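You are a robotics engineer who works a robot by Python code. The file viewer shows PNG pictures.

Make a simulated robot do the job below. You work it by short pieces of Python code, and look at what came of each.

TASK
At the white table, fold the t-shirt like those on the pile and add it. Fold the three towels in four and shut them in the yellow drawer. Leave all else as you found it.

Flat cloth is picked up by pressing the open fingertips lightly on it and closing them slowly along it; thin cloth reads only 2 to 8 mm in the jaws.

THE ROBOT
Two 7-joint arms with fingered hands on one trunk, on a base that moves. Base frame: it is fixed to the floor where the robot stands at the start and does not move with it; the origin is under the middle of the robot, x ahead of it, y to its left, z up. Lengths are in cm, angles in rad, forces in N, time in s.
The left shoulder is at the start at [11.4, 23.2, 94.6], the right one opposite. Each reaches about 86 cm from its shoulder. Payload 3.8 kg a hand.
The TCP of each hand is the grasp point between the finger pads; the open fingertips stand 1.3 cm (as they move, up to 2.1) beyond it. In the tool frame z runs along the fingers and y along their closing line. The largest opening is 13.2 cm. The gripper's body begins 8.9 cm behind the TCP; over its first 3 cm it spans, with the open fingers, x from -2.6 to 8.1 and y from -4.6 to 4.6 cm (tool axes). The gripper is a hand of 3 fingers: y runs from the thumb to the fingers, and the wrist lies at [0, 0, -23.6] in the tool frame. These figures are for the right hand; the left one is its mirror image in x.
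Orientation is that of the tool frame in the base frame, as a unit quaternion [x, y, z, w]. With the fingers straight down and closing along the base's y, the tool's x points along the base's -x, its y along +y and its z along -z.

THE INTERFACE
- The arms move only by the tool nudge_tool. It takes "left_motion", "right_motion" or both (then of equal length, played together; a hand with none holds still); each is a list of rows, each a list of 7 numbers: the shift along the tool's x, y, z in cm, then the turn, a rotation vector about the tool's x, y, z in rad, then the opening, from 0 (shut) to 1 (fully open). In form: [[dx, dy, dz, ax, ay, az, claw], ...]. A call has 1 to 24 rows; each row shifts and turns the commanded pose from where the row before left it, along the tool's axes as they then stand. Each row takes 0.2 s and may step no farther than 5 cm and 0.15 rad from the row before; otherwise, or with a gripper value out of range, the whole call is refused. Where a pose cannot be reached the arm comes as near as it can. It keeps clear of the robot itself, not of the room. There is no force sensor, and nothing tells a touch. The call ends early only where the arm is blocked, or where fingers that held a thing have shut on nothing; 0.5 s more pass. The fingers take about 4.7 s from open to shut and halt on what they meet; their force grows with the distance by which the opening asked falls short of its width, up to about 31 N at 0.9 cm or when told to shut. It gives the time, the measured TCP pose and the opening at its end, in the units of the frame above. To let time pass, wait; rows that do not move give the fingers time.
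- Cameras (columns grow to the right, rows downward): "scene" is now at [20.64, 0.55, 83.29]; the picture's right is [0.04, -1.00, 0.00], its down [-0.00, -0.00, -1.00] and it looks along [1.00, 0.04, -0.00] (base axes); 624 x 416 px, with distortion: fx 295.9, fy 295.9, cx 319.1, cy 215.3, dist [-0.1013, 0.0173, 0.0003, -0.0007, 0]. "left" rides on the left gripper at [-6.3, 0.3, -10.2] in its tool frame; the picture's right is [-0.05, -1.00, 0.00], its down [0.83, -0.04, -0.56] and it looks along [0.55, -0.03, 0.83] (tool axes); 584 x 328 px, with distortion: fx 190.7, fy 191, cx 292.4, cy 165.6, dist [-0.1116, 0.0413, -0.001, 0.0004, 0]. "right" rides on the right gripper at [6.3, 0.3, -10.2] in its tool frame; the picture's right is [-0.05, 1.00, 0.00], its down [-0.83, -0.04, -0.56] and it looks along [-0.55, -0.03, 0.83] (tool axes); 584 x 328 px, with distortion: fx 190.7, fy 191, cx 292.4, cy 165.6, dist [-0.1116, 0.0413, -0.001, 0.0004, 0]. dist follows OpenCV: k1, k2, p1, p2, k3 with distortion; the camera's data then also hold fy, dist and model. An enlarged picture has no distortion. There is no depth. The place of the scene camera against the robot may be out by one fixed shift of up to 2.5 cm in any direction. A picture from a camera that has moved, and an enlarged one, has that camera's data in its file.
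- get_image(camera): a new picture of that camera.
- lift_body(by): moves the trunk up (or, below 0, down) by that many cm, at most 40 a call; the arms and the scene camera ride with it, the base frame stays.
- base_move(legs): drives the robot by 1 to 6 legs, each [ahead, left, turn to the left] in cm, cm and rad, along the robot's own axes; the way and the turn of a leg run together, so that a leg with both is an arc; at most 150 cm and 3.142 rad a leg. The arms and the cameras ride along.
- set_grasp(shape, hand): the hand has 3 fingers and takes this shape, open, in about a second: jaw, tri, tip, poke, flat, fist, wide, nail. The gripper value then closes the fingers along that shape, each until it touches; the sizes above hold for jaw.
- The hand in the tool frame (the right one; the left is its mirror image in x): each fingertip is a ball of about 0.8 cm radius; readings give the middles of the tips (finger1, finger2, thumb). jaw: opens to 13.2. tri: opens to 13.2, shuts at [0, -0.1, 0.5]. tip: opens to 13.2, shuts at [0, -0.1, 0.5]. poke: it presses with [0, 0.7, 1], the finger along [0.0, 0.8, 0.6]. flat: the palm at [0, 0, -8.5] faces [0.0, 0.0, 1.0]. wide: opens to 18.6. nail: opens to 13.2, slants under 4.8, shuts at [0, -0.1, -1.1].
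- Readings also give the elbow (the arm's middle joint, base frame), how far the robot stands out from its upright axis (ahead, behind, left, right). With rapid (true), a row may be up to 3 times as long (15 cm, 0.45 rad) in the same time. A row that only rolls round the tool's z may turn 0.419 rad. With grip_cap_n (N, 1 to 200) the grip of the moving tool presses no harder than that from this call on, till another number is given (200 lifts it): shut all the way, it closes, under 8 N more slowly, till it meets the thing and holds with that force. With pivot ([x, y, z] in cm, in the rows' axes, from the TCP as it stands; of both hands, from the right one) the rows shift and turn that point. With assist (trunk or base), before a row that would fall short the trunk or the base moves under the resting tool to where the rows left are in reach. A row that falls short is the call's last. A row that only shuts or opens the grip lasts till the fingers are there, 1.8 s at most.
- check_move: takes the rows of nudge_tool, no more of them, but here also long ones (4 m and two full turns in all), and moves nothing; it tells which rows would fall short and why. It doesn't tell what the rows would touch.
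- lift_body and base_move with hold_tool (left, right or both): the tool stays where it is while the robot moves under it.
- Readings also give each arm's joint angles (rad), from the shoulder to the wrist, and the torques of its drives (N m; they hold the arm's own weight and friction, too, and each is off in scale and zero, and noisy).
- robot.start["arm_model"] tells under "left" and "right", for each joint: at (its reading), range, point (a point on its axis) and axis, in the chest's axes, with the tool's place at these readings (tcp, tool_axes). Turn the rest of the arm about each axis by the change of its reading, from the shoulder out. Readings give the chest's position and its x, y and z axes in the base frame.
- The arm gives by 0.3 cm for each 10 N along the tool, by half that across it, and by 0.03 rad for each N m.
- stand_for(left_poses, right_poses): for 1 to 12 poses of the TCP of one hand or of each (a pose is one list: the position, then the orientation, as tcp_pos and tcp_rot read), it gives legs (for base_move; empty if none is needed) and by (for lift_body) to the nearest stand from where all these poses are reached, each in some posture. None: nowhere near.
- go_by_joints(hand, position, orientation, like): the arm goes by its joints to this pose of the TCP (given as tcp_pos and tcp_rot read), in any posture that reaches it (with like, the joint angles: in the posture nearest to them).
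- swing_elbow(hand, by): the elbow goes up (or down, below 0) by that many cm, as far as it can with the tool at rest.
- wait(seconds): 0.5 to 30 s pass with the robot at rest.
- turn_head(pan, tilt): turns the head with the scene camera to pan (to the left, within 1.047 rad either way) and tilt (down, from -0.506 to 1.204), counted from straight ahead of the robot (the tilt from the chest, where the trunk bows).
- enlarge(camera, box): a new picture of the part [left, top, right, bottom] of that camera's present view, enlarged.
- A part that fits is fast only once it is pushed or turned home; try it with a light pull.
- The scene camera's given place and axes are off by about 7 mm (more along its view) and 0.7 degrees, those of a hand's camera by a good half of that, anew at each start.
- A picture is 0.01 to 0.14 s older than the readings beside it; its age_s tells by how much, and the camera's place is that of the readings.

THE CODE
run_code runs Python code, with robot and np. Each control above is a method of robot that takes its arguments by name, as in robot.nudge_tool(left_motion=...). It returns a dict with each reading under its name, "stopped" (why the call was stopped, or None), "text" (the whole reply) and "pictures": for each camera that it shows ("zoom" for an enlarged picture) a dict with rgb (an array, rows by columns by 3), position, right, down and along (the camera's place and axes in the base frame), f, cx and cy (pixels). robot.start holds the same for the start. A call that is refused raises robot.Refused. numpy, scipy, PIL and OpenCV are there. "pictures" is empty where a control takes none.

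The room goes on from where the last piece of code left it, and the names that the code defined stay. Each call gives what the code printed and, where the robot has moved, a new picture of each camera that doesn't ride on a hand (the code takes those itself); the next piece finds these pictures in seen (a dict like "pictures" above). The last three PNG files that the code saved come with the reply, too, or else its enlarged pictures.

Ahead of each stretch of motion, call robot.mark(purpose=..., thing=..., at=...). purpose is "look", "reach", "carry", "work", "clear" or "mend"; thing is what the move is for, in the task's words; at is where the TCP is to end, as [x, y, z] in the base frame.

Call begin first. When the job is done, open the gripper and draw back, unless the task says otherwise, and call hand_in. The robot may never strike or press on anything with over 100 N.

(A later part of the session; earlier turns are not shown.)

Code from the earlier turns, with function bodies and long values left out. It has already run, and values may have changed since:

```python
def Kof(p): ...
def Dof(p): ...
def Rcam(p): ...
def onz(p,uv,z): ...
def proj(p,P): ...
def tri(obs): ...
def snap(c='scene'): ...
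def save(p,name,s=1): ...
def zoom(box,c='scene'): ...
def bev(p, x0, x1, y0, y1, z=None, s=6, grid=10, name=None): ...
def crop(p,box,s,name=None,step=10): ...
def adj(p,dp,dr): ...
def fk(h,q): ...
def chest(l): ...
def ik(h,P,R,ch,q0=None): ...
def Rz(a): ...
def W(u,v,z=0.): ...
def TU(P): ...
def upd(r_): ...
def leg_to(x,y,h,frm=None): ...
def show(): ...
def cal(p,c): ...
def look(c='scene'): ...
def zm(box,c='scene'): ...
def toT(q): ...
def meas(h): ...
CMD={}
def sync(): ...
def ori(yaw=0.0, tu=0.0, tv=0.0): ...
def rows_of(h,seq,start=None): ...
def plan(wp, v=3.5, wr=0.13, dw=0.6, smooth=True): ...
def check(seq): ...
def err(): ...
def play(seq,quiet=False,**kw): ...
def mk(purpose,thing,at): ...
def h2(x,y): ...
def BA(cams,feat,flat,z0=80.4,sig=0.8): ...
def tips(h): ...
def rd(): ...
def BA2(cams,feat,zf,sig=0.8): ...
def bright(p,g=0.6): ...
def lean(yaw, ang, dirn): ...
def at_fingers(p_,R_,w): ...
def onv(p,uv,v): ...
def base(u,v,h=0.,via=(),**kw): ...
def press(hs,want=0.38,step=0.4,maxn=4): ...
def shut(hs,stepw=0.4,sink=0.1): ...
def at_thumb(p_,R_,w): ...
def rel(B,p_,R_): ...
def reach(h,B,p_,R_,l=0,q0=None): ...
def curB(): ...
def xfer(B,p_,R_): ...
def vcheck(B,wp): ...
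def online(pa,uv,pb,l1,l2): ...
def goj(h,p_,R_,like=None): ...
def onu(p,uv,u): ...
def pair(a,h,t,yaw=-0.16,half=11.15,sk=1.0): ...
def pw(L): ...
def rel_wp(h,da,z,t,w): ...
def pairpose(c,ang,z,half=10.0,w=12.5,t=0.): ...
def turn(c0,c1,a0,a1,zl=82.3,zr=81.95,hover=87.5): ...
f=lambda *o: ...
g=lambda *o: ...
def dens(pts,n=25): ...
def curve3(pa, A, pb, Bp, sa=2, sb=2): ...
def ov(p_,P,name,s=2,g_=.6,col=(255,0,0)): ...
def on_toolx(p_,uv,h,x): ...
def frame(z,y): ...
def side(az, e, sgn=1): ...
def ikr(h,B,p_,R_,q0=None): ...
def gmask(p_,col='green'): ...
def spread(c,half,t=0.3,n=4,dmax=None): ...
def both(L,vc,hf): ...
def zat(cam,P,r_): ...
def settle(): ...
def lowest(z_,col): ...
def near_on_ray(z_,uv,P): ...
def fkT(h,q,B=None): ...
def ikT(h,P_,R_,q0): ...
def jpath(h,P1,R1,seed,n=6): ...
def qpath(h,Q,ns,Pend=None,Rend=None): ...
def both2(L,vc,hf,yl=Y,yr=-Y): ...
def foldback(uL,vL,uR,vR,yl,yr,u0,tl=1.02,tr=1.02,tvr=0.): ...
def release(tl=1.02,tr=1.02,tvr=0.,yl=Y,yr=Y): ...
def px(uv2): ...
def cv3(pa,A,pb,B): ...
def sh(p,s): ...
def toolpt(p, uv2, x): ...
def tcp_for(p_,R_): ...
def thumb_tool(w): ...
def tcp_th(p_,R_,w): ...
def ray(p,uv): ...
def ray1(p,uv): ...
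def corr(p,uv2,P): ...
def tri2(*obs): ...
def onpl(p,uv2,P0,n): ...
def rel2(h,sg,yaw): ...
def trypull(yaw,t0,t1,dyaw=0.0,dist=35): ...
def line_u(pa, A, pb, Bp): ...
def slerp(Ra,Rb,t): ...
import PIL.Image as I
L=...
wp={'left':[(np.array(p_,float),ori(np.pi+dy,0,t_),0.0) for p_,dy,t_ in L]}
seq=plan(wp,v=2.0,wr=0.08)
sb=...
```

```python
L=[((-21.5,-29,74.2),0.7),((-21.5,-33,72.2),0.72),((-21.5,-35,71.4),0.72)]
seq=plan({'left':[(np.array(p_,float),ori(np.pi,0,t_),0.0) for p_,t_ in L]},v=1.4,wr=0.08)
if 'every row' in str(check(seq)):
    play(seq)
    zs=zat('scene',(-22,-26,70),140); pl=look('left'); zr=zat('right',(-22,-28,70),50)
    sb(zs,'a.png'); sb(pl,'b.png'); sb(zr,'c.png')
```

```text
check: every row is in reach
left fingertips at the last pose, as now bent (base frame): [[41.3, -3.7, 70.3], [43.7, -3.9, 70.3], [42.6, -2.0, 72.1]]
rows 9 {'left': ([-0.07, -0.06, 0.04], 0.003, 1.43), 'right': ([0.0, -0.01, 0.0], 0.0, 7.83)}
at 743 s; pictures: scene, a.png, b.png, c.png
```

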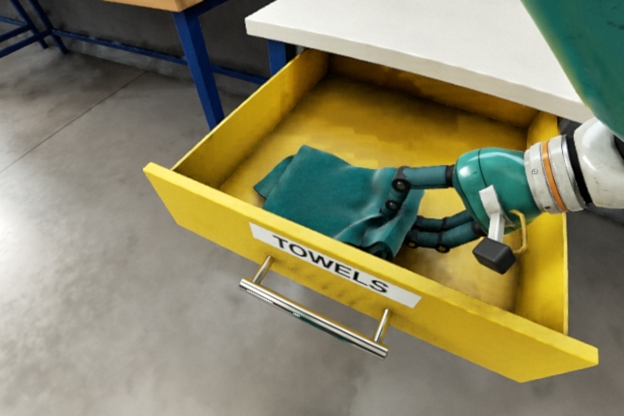

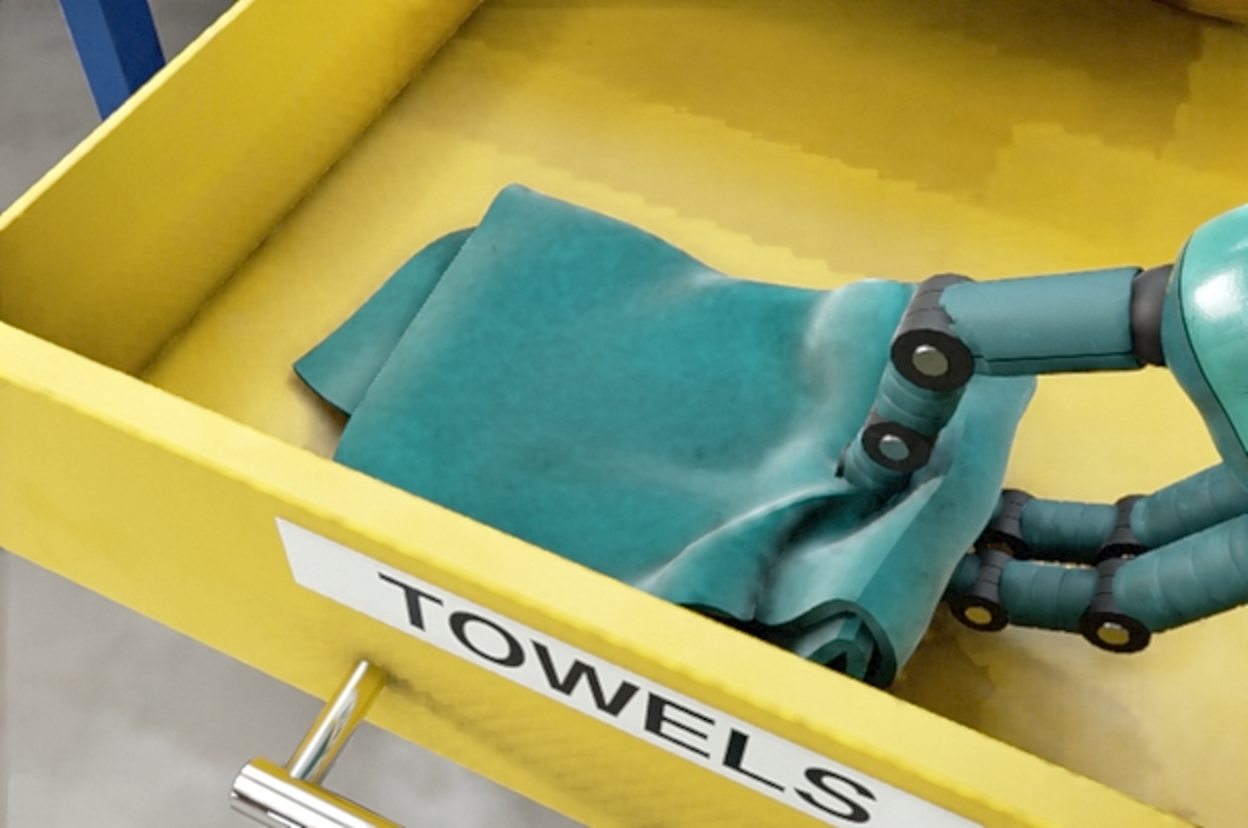

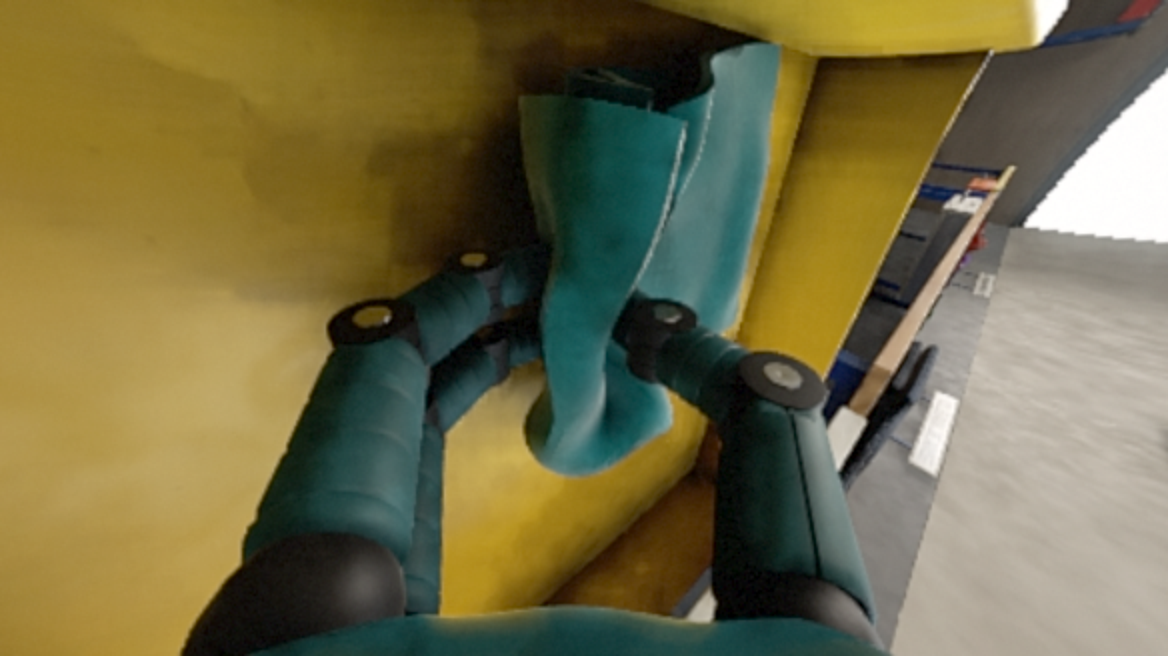

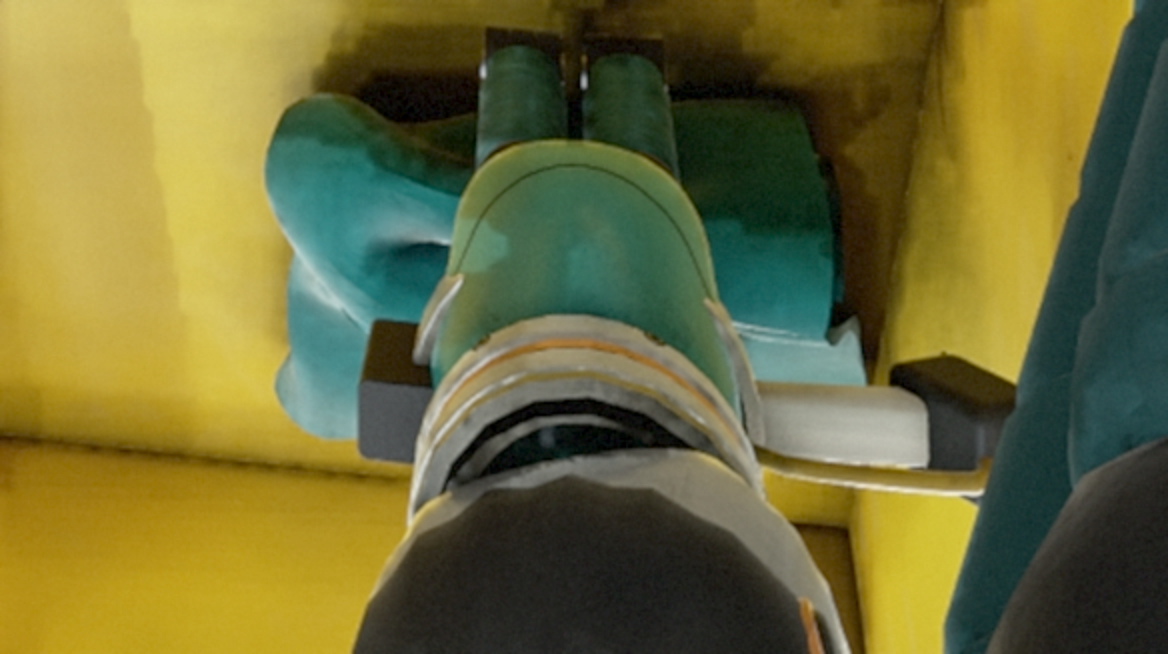

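```python
L=[((-21.3,-32,71.2),0.74,0.0)]
play(plan({'left':[(np.array(p_,float),ori(np.pi,0,t_),w_) for p_,t_,w_ in L]},v=1.0))
L=[((-21.3,-32.1,71.3),0.74,2.4),((-21.3,-32.6,71.5),0.72,4.0),((-21.3,-35.5,71.9),0.66,4.6),((-21.3,-38.3,73),0.5,5.0),((-21.3,-39,79),0.3,5.5),((-21,-36,92),0.0,7.0)]
seq=plan({'left':[(np.array(p_,float),ori(np.pi,0,t_),w_) for p_,t_,w_ in L]},v=1.8,wr=0.1,dw=0.6)
# the fingers are already open to 1.4 on the cloth
if 'every row' in str(check(seq)):
    mk('clear','teal towel',(-21,-36,92))
    play(seq)
    ps=look('scene'); pl=look('left')
    sb(ps,'a.png',0.8); sb(pl,'b.png',0.8)
    im=bev(pl,-35,5,-55,-5,z=69.3,s=16,grid=5,name='c.png')
```

```text
rows 4 {'left': ([-0.01, 0.07, 0.04], 0.003, 1.43), 'right': ([0.0, -0.01, -0.01], 0.0, 7.83)}
check: every row is in reach
left fingertips at the last pose, as now bent (base frame): [[41.8, -5.3, 91.6], [44.2, -5.4, 91.6], [43.1, -2.8, 91.8]]
rows 21 {'left': ([-0.0, 0.08, 0.03], 0.008, 6.99), 'right': ([-0.01, -0.01, -0.02], 0.0, 7.83)}
at 750 s; pictures: scene, a.png, b.png, c.png
```

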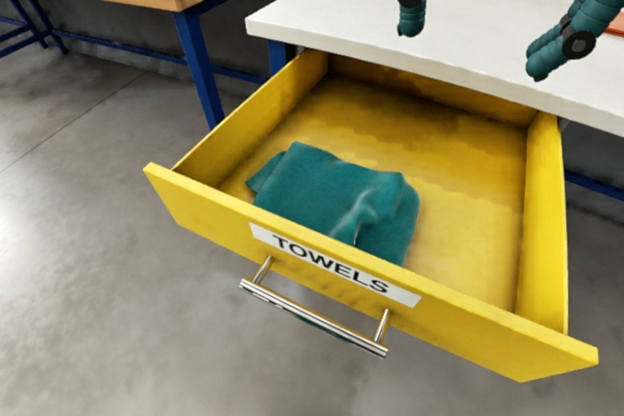

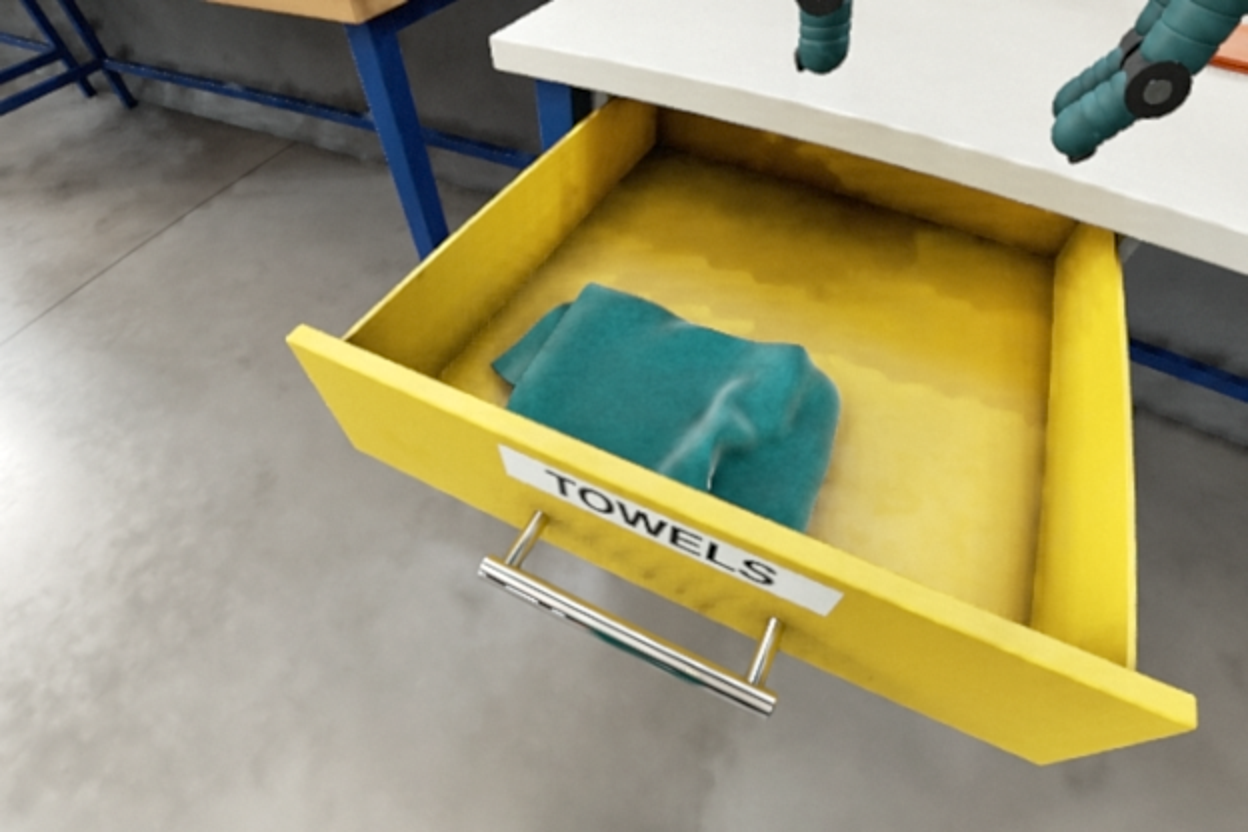

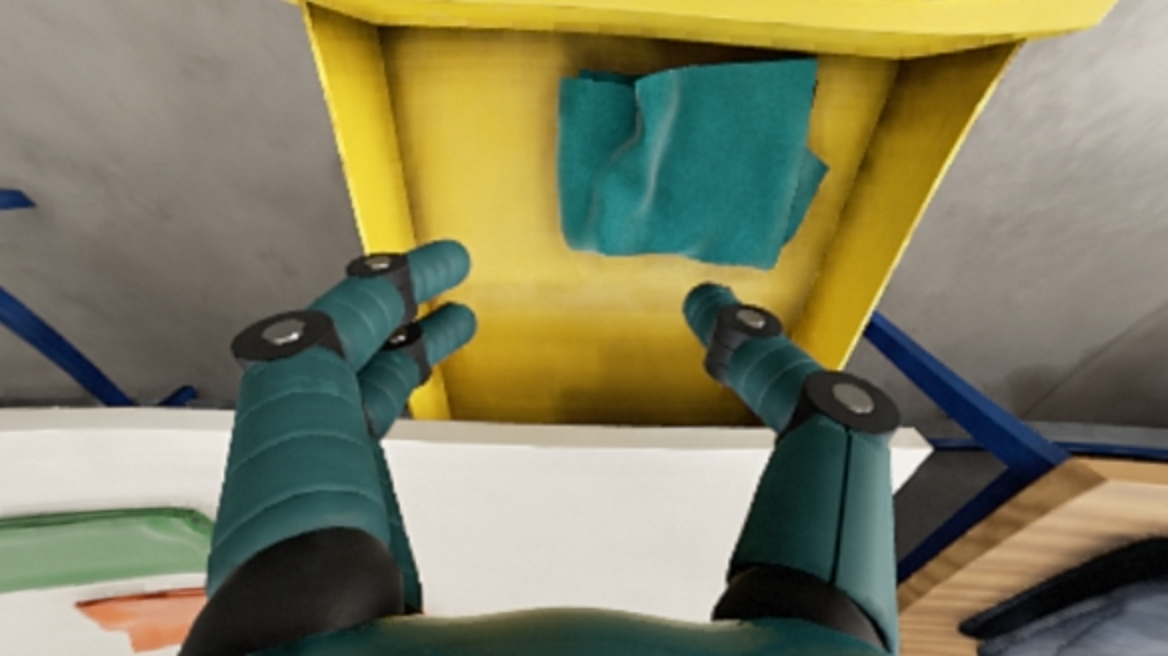

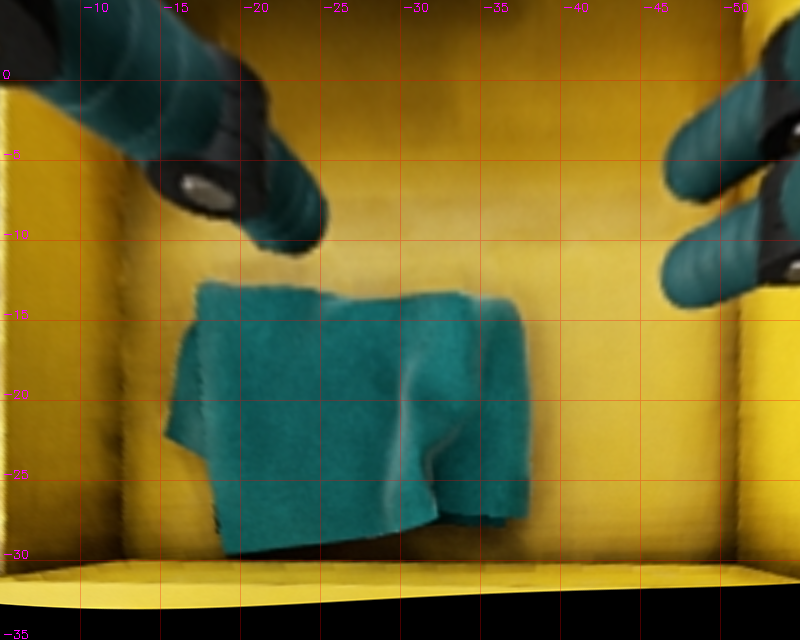

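```python
zl=zat('left',(-22,-27,69),95); zs=zat('scene',(-21,-27,70),110); zr=zat('right',(-22,-28,69),45)
sb(zl,'a.png',0.7); sb(zs,'b.png',0.7); sb(zr,'c.png',0.7)
```

```text
at 750 s; pictures: a.png, b.png, c.png
```

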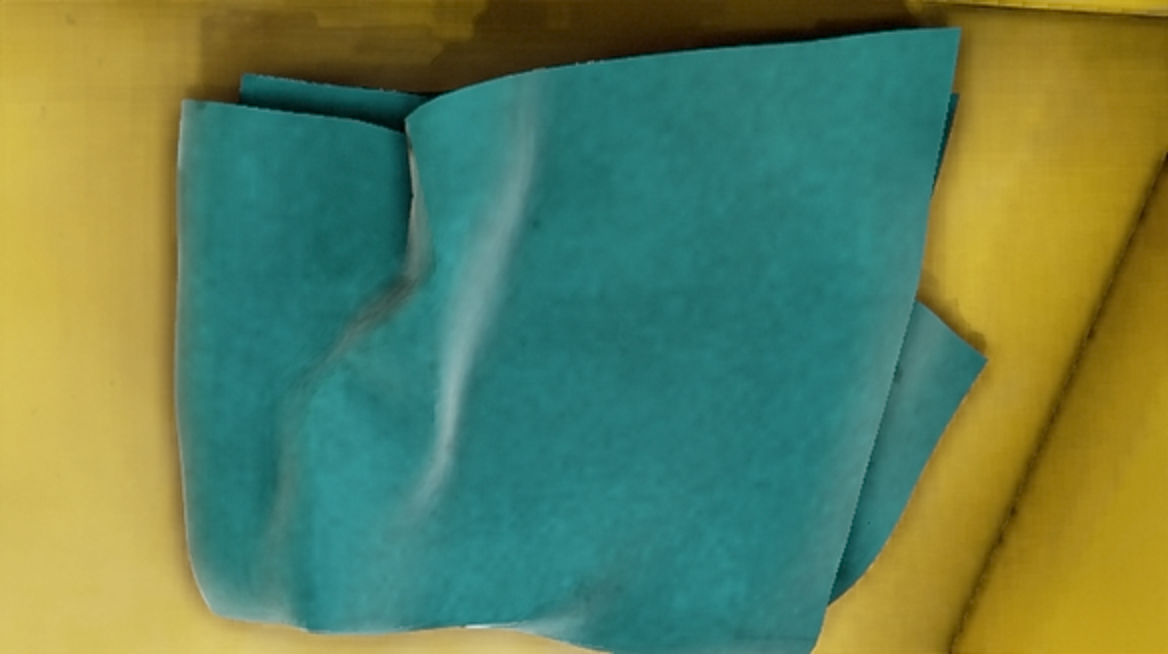

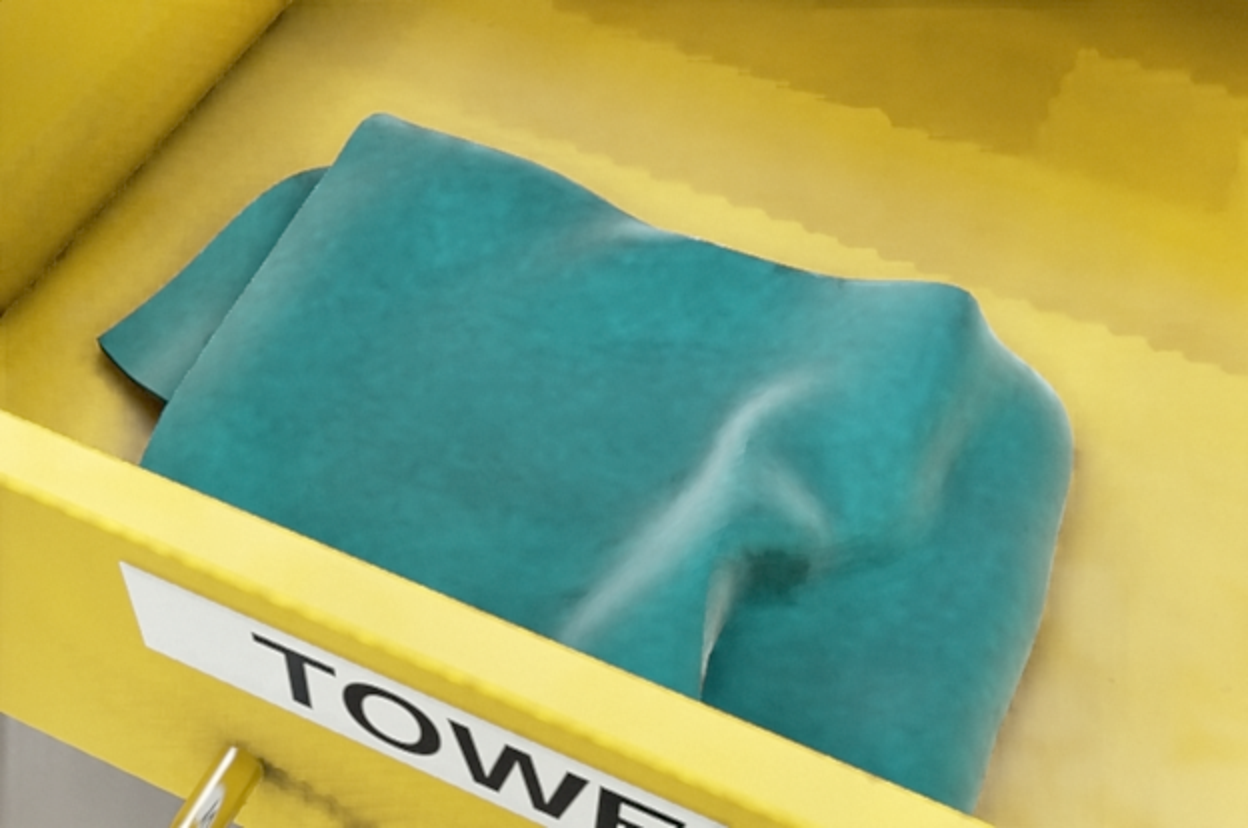

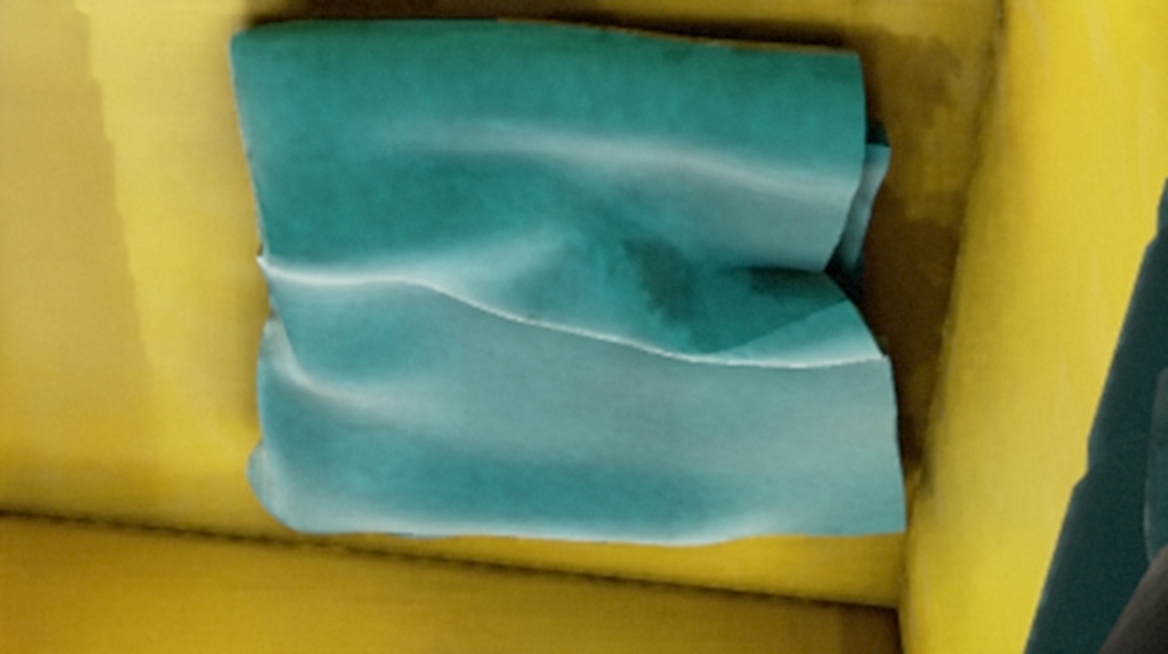

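```python
RS=ori(np.pi,0,-0.015)
mk('work','teal towel',(-23.8,-29.9,70.8))
sync()
seq=plan({'left':[(np.array([-23.5,-30.5,78.]),RS,9.0),(np.array([-23.8,-29.9,71.6]),RS,9.0)]},v=2.2)
if 'every row' in str(check(seq)):
    play(seq)
    press(['left'],want=0.27,step=0.35,maxn=6)
    print(tips('left'))
    zs=zat('scene',(-21,-27,70),120); pl=look('left'); sb(zs,'a.png',0.7); sb(pl,'b.png',0.7)
```

```text
check: every row is in reach
left fingertips at the last pose, as now bent (base frame): [[39.0, -2.2, 71.2], [41.4, -2.4, 71.1], [40.7, 6.4, 71.0]]
rows 10 {'left': ([-0.2, -0.09, -0.02], 0.005, 8.88), 'right': ([0.02, 0.0, 0.05], 0.002, 7.83)}
 dz {'left': -0.02} z {'left': 71.58}
 dz {'left': -0.04} z {'left': 71.21}
 dz {'left': -0.03} z {'left': 70.87}
 dz {'left': 0.03} z {'left': 70.58}
 dz {'left': 0.02} z {'left': 70.22}
 dz {'left': 0.12} z {'left': 69.97}
[[-25.28 -35.4   69.3 ]
 [-22.77 -35.43  69.37]
 [-24.01 -24.68  69.22]]
at 756 s; pictures: scene, a.png, b.png
```

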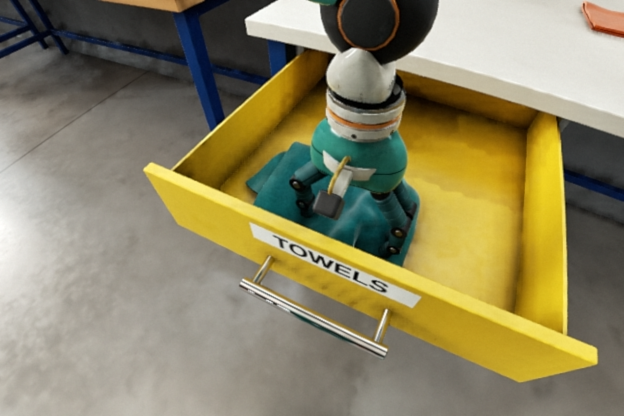

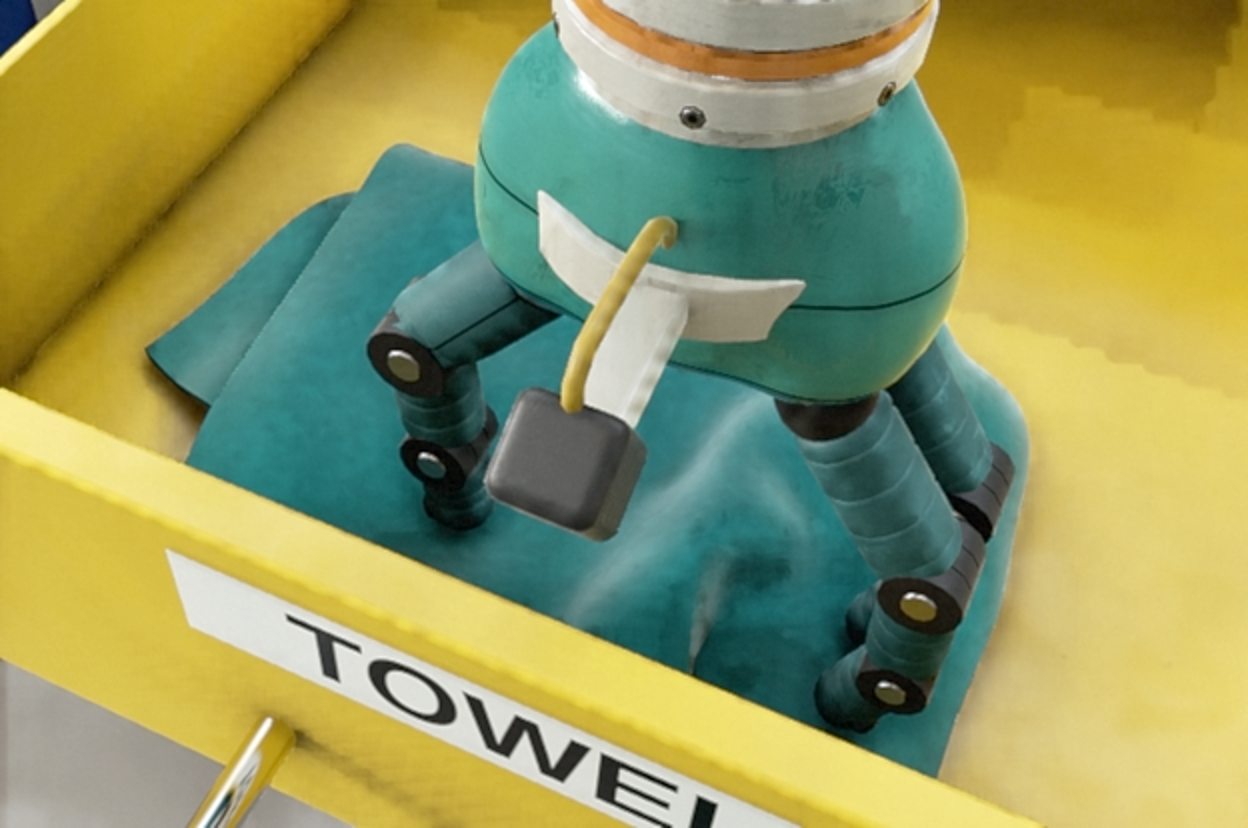

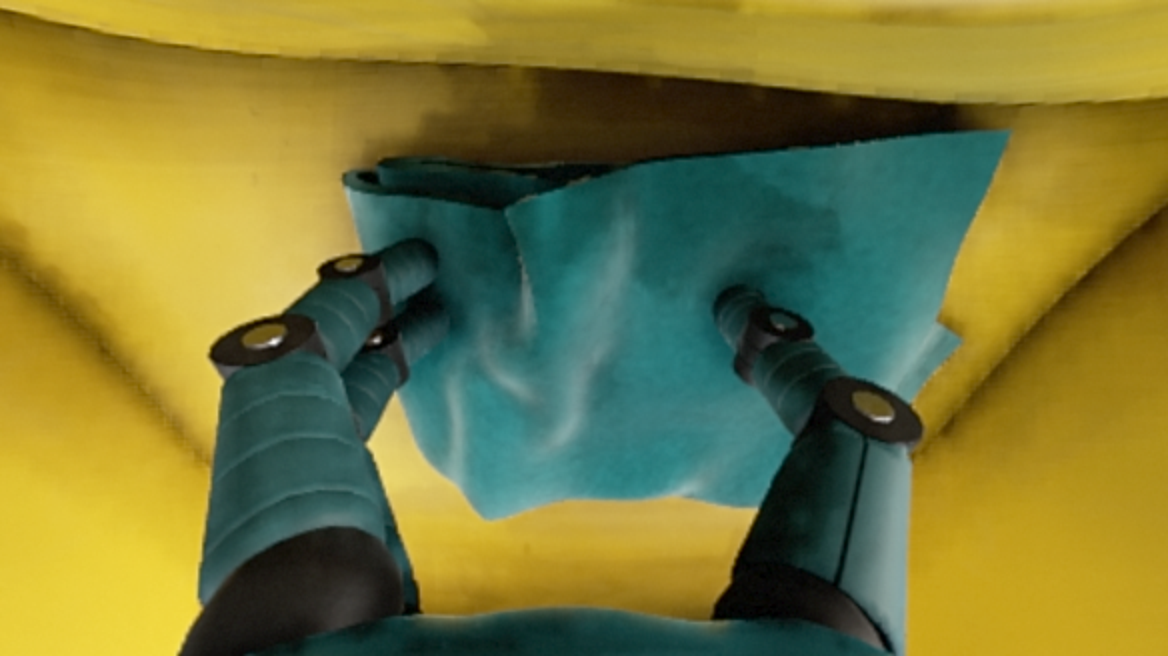

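```python
pm=meas('left')[0]; pc=CMD['left'][0].copy(); print(pm,pc)
z0=pm[2]-0.06
play({'left':[(np.array([pc[0],pc[1]+0.2*(i+1),z0]),RS,9.0+0.4*(i+1)) for i in range(8)]})
print(tips('left'))
zs=zat('scene',(-21,-27,70),120); pl=look('left'); sb(zs,'a.png',0.7); sb(pl,'b.png',0.7)
```

```text
[-23.98 -30.04  69.76] [-23.8 -29.9  69.5]
rows 8 {'left': ([-0.17, -0.19, 0.09], 0.004, 12.58), 'right': ([0.0, -0.01, 0.04], 0.0, 7.83)}
[[-25.21 -35.48  69.41]
 [-22.71 -35.7   69.37]
 [-24.   -21.25  69.24]]
at 759 s; pictures: scene, a.png, b.png
```

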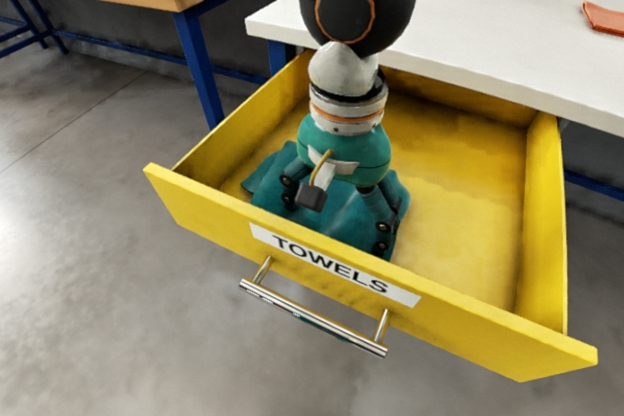

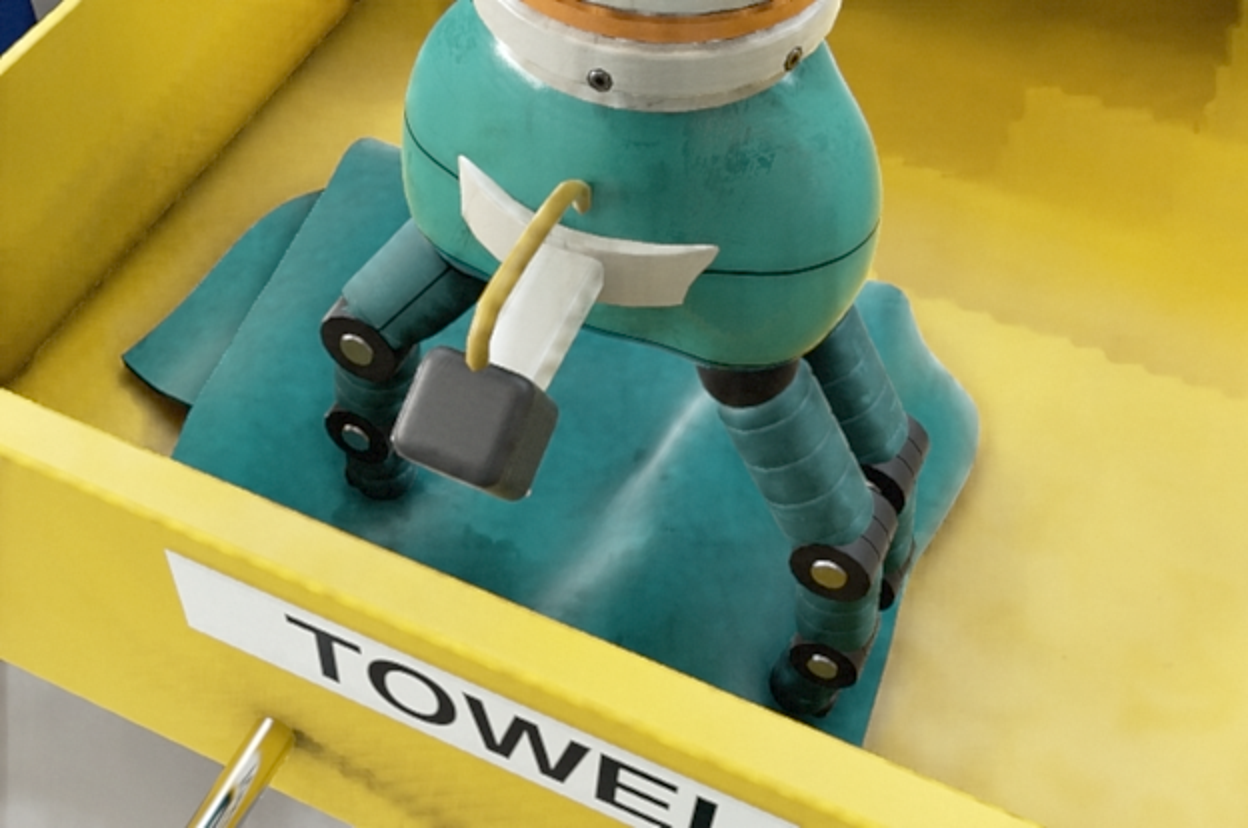

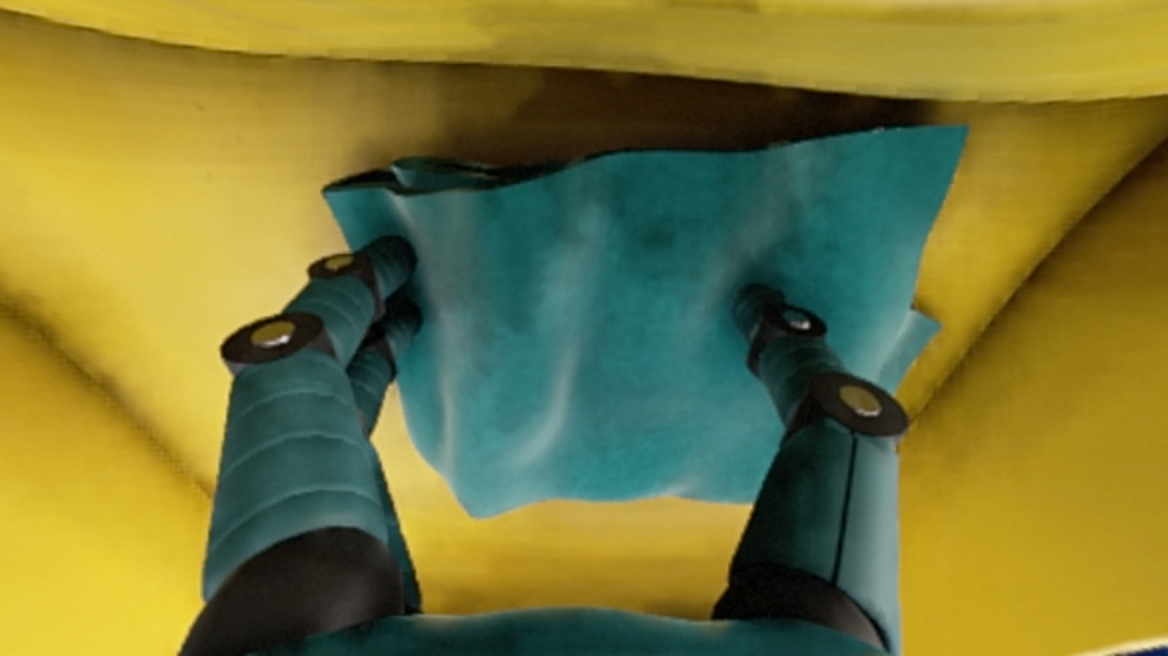

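```python
pc=CMD['left'][0].copy(); pr_=CMD['right'][0].copy(); RR0=CMD['right'][1].copy()
RG=ori(0.0)
wp={'left':[(pc+[0,0,2.5],RS,12.2),(np.array([-21,-28,84.]),ori(np.pi),10.5),(np.array([-17,-27,93.]),ori(np.pi),9.0)],
    'right':[(pr_+[0,0.3,0.3],slerp(RR0,RG,0.1),8.0),(np.array([-21,-68,91.5]),slerp(RR0,RG,0.65),8.5),(np.array([-23,-60,93.]),RG,9.0)]}
seq=plan(wp,v=2.4,wr=0.14); print(len(seq['left']))
if 'every row' in str(check(seq)):
    mk('clear','teal towel',(-17,-27,93))
    play(seq)
    pl=look('left'); zs=zat('scene',(-21,-27,70),120); sb(zs,'a.png',0.7)
    im=bev(pl,-35,5,-55,-5,z=68.5,s=16,grid=5,name='c.png')
```

```text
12
check: every row is in reach
left fingertips at the last pose, as now bent (base frame): [[46.0, -1.4, 92.2], [48.4, -1.8, 92.2], [47.9, 10.8, 92.3]]
right fingertips at the last pose, as now bent (base frame): [[38.8, -23.2, 92.5], [41.1, -23.4, 92.5], [39.4, -32.9, 92.6]]
rows 12 {'left': ([-0.1, 0.01, -0.01], 0.009, 8.71), 'right': ([-0.04, 0.05, 0.06], 0.003, 8.89)}
at 762 s; pictures: scene, a.png, c.png
```

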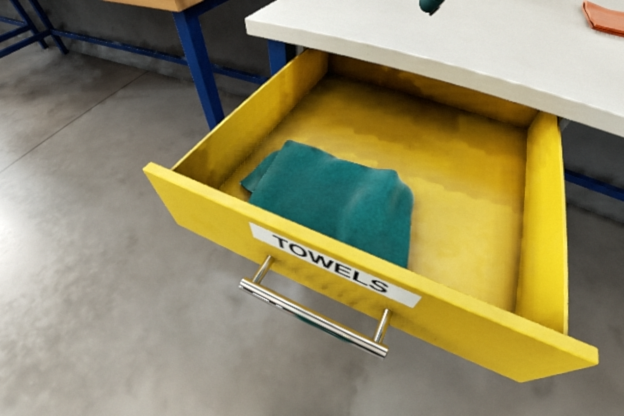

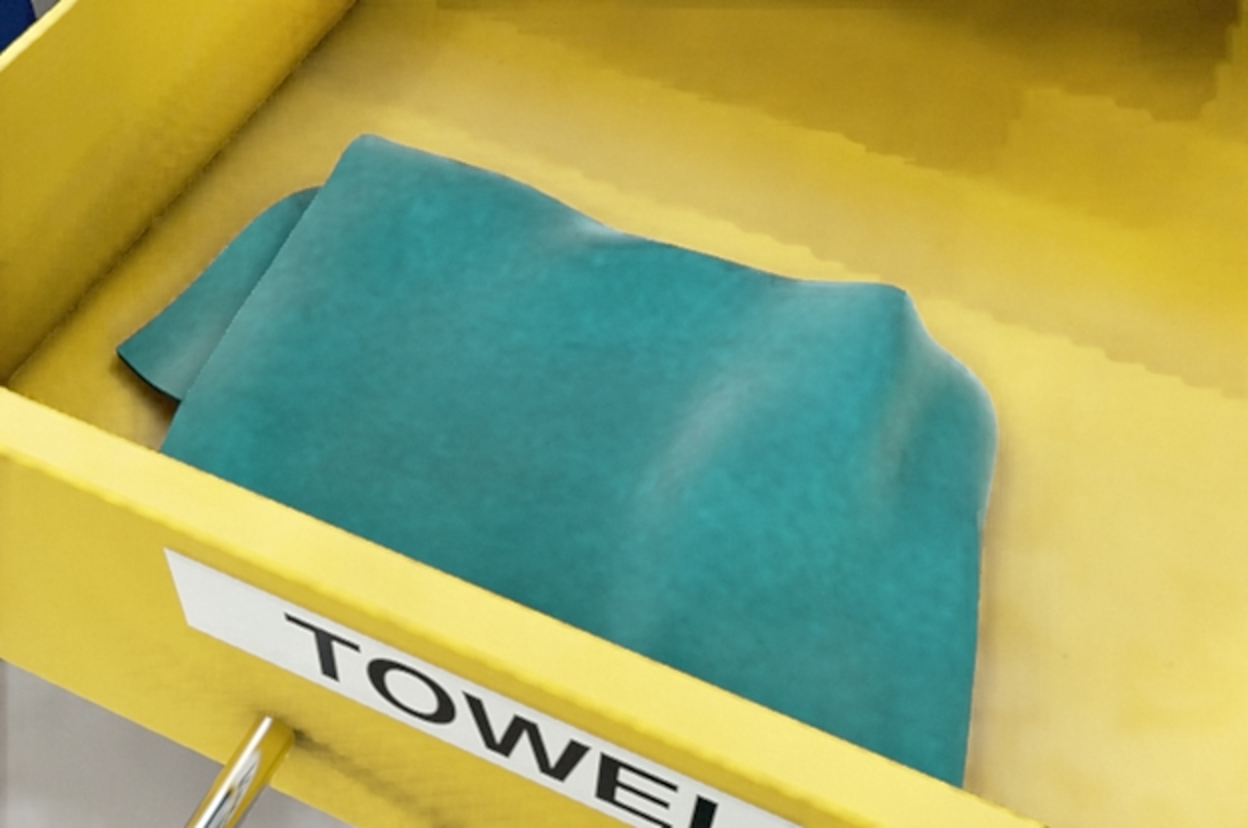

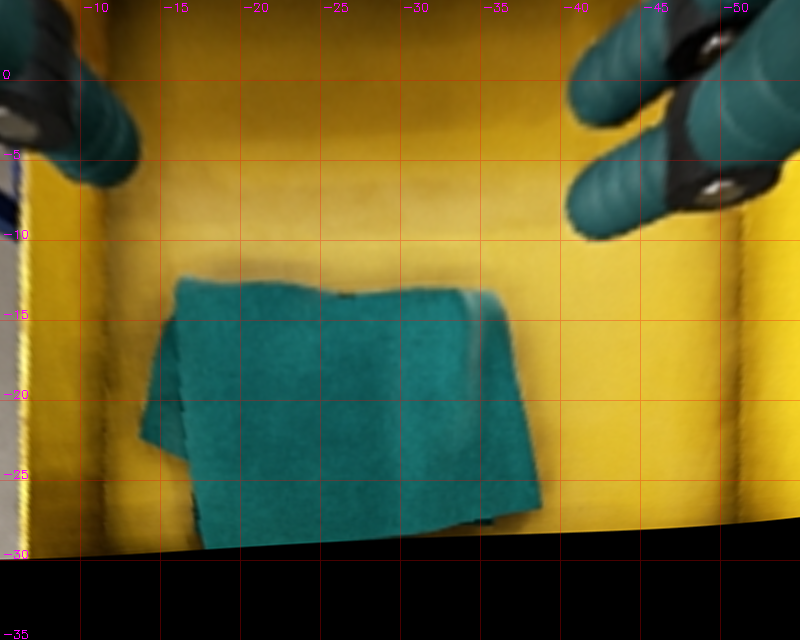

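```python
mk('reach','green and orange towels',(25.7,-75.7,93))
base(-19,-88,0.0,via=[(-57,-82,0.0)])
upd(robot.turn_head(pan=0.0,tilt=0.55))
sync(); show()
ps=look('scene'); pl=look('left'); pr=look('right')
im=bev(ps,5,55,-125,-50,z=80.9,s=12,grid=5,name='a.png'); save(ps,'b.png',2)
```

```text
base [-18.66 -87.96] -0.001
left T [ 26.   -76.21  92.93] rot [1.0, -0.029, -0.004, 0.002] w 8.86 q [1.684, 0.904, -1.555, 1.77, 1.684, -1.306, -0.382]
right T [  20.04 -109.19   93.  ] rot [0.031, 1.0, 0.0, 0.0] w 8.89 q [1.492, 1.215, -1.395, 2.086, 1.585, -1.368, -0.382]
base [42.33, -56.18, -0.061] [-18.63 -87.96   0.  ] trunk [-48.0, 0.1] clock 769.6
at 770 s; pictures: scene, a.png, b.png
```

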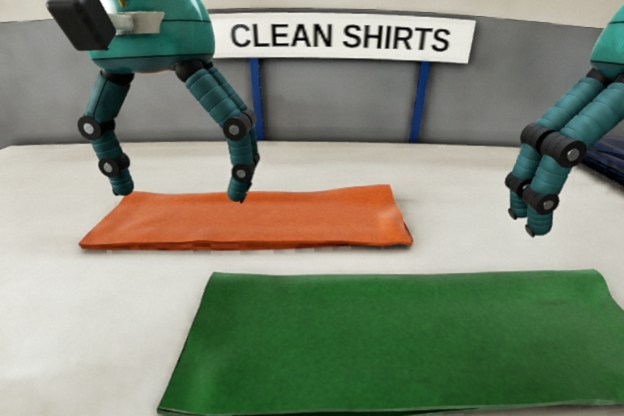

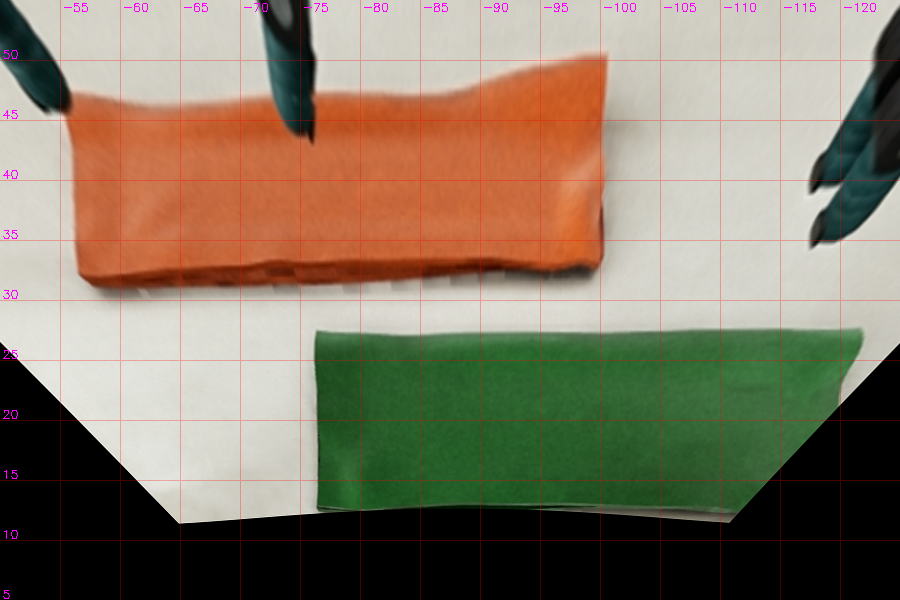

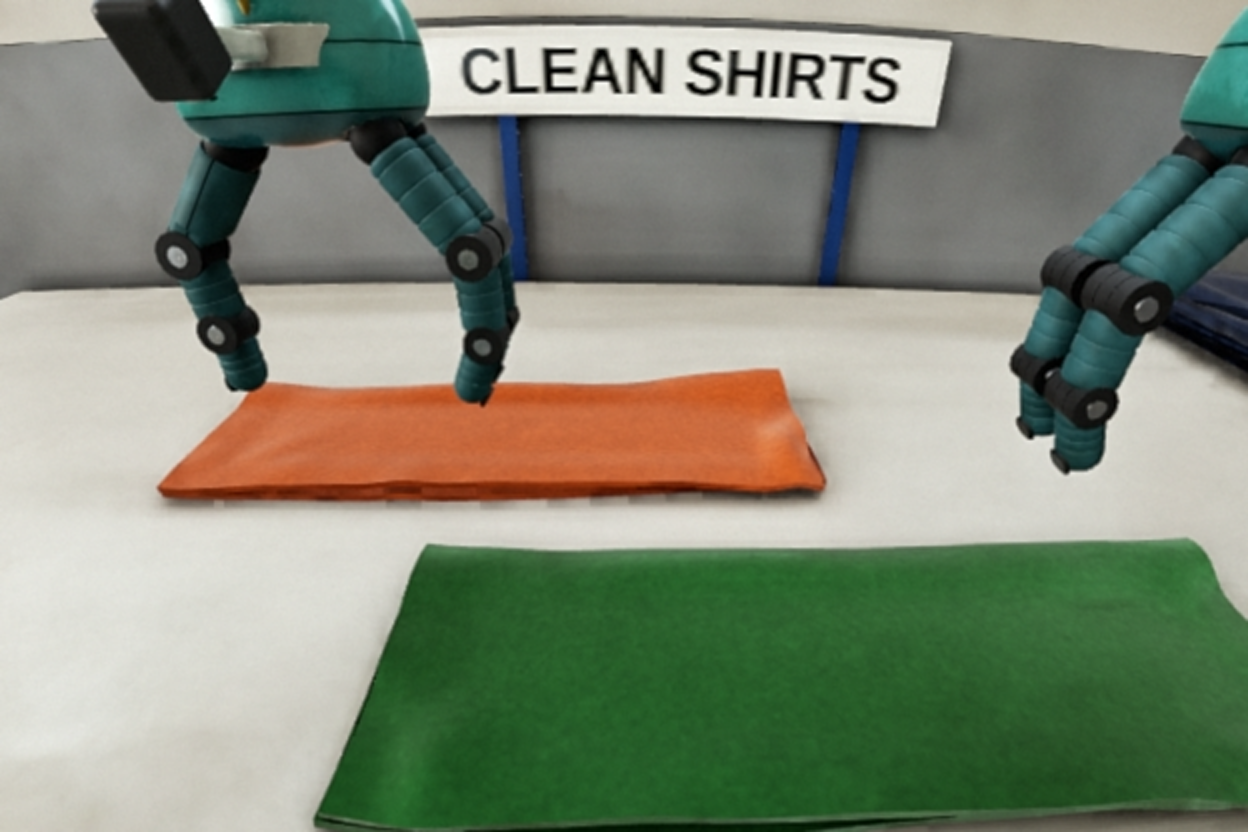

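```python
RO=ori(np.pi+0.03,0,-0.015); RGn=ori(0.0,0,0.0)
wp={'left':[(np.array([36,-78,90.5]),RO,9.0),(np.array([39.0,-78.2,86.5]),RO,9.0)],'right':[(np.array([19.3,-100.5,90.5]),RGn,9.0),(np.array([19.1,-98.0,86.5]),RGn,9.0)]}
seq=plan(wp,v=2.2)
wp_=dict(left=wp['left']+[(np.array([39.0,-78.2,81.8]),RO,9.0),(np.array([36,-78.2,106.]),RO,9.0)],right=wp['right']+[(np.array([19.1,-98,81.3]),RGn,9.0),(np.array([19.1,-98,106.]),RGn,9.0)])
if 'every row' in str(check(plan(wp_,v=3))):
    mk('reach','orange and green towels',(39.0,-78.2,82.2))
    play(seq)
    pl=look('left'); pr=look('right')
    im=bev(pl,25,55,-105,-50,z=80.9,s=16,grid=5,name='a.png'); im=bev(pr,5,35,-125,-70,z=80.9,s=16,grid=5,name='b.png')
    print(tips('left'),tips('right'))
```

```text
check: every row is in reach
left fingertips at the last pose, as now bent (base frame): [[96.0, -55.0, 105.5], [98.4, -55.1, 105.4], [97.5, -44.3, 105.4]]
right fingertips at the last pose, as now bent (base frame): [[78.5, -63.1, 105.5], [80.9, -63.3, 105.5], [79.1, -73.9, 105.6]]
rows 8 {'left': ([-0.04, 0.02, -0.0], 0.005, 8.86), 'right': ([0.05, 0.01, 0.0], 0.003, 8.89)}
[[ 37.87 -83.51  86.04]
 [ 40.35 -83.41  85.93]
 [ 38.85 -72.76  85.98]] [[  18.04  -92.73   86.  ]
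 [  20.35  -92.7    85.97]
 [  19.12 -103.46   86.16]]
at 772 s; pictures: scene, a.png, b.png
```

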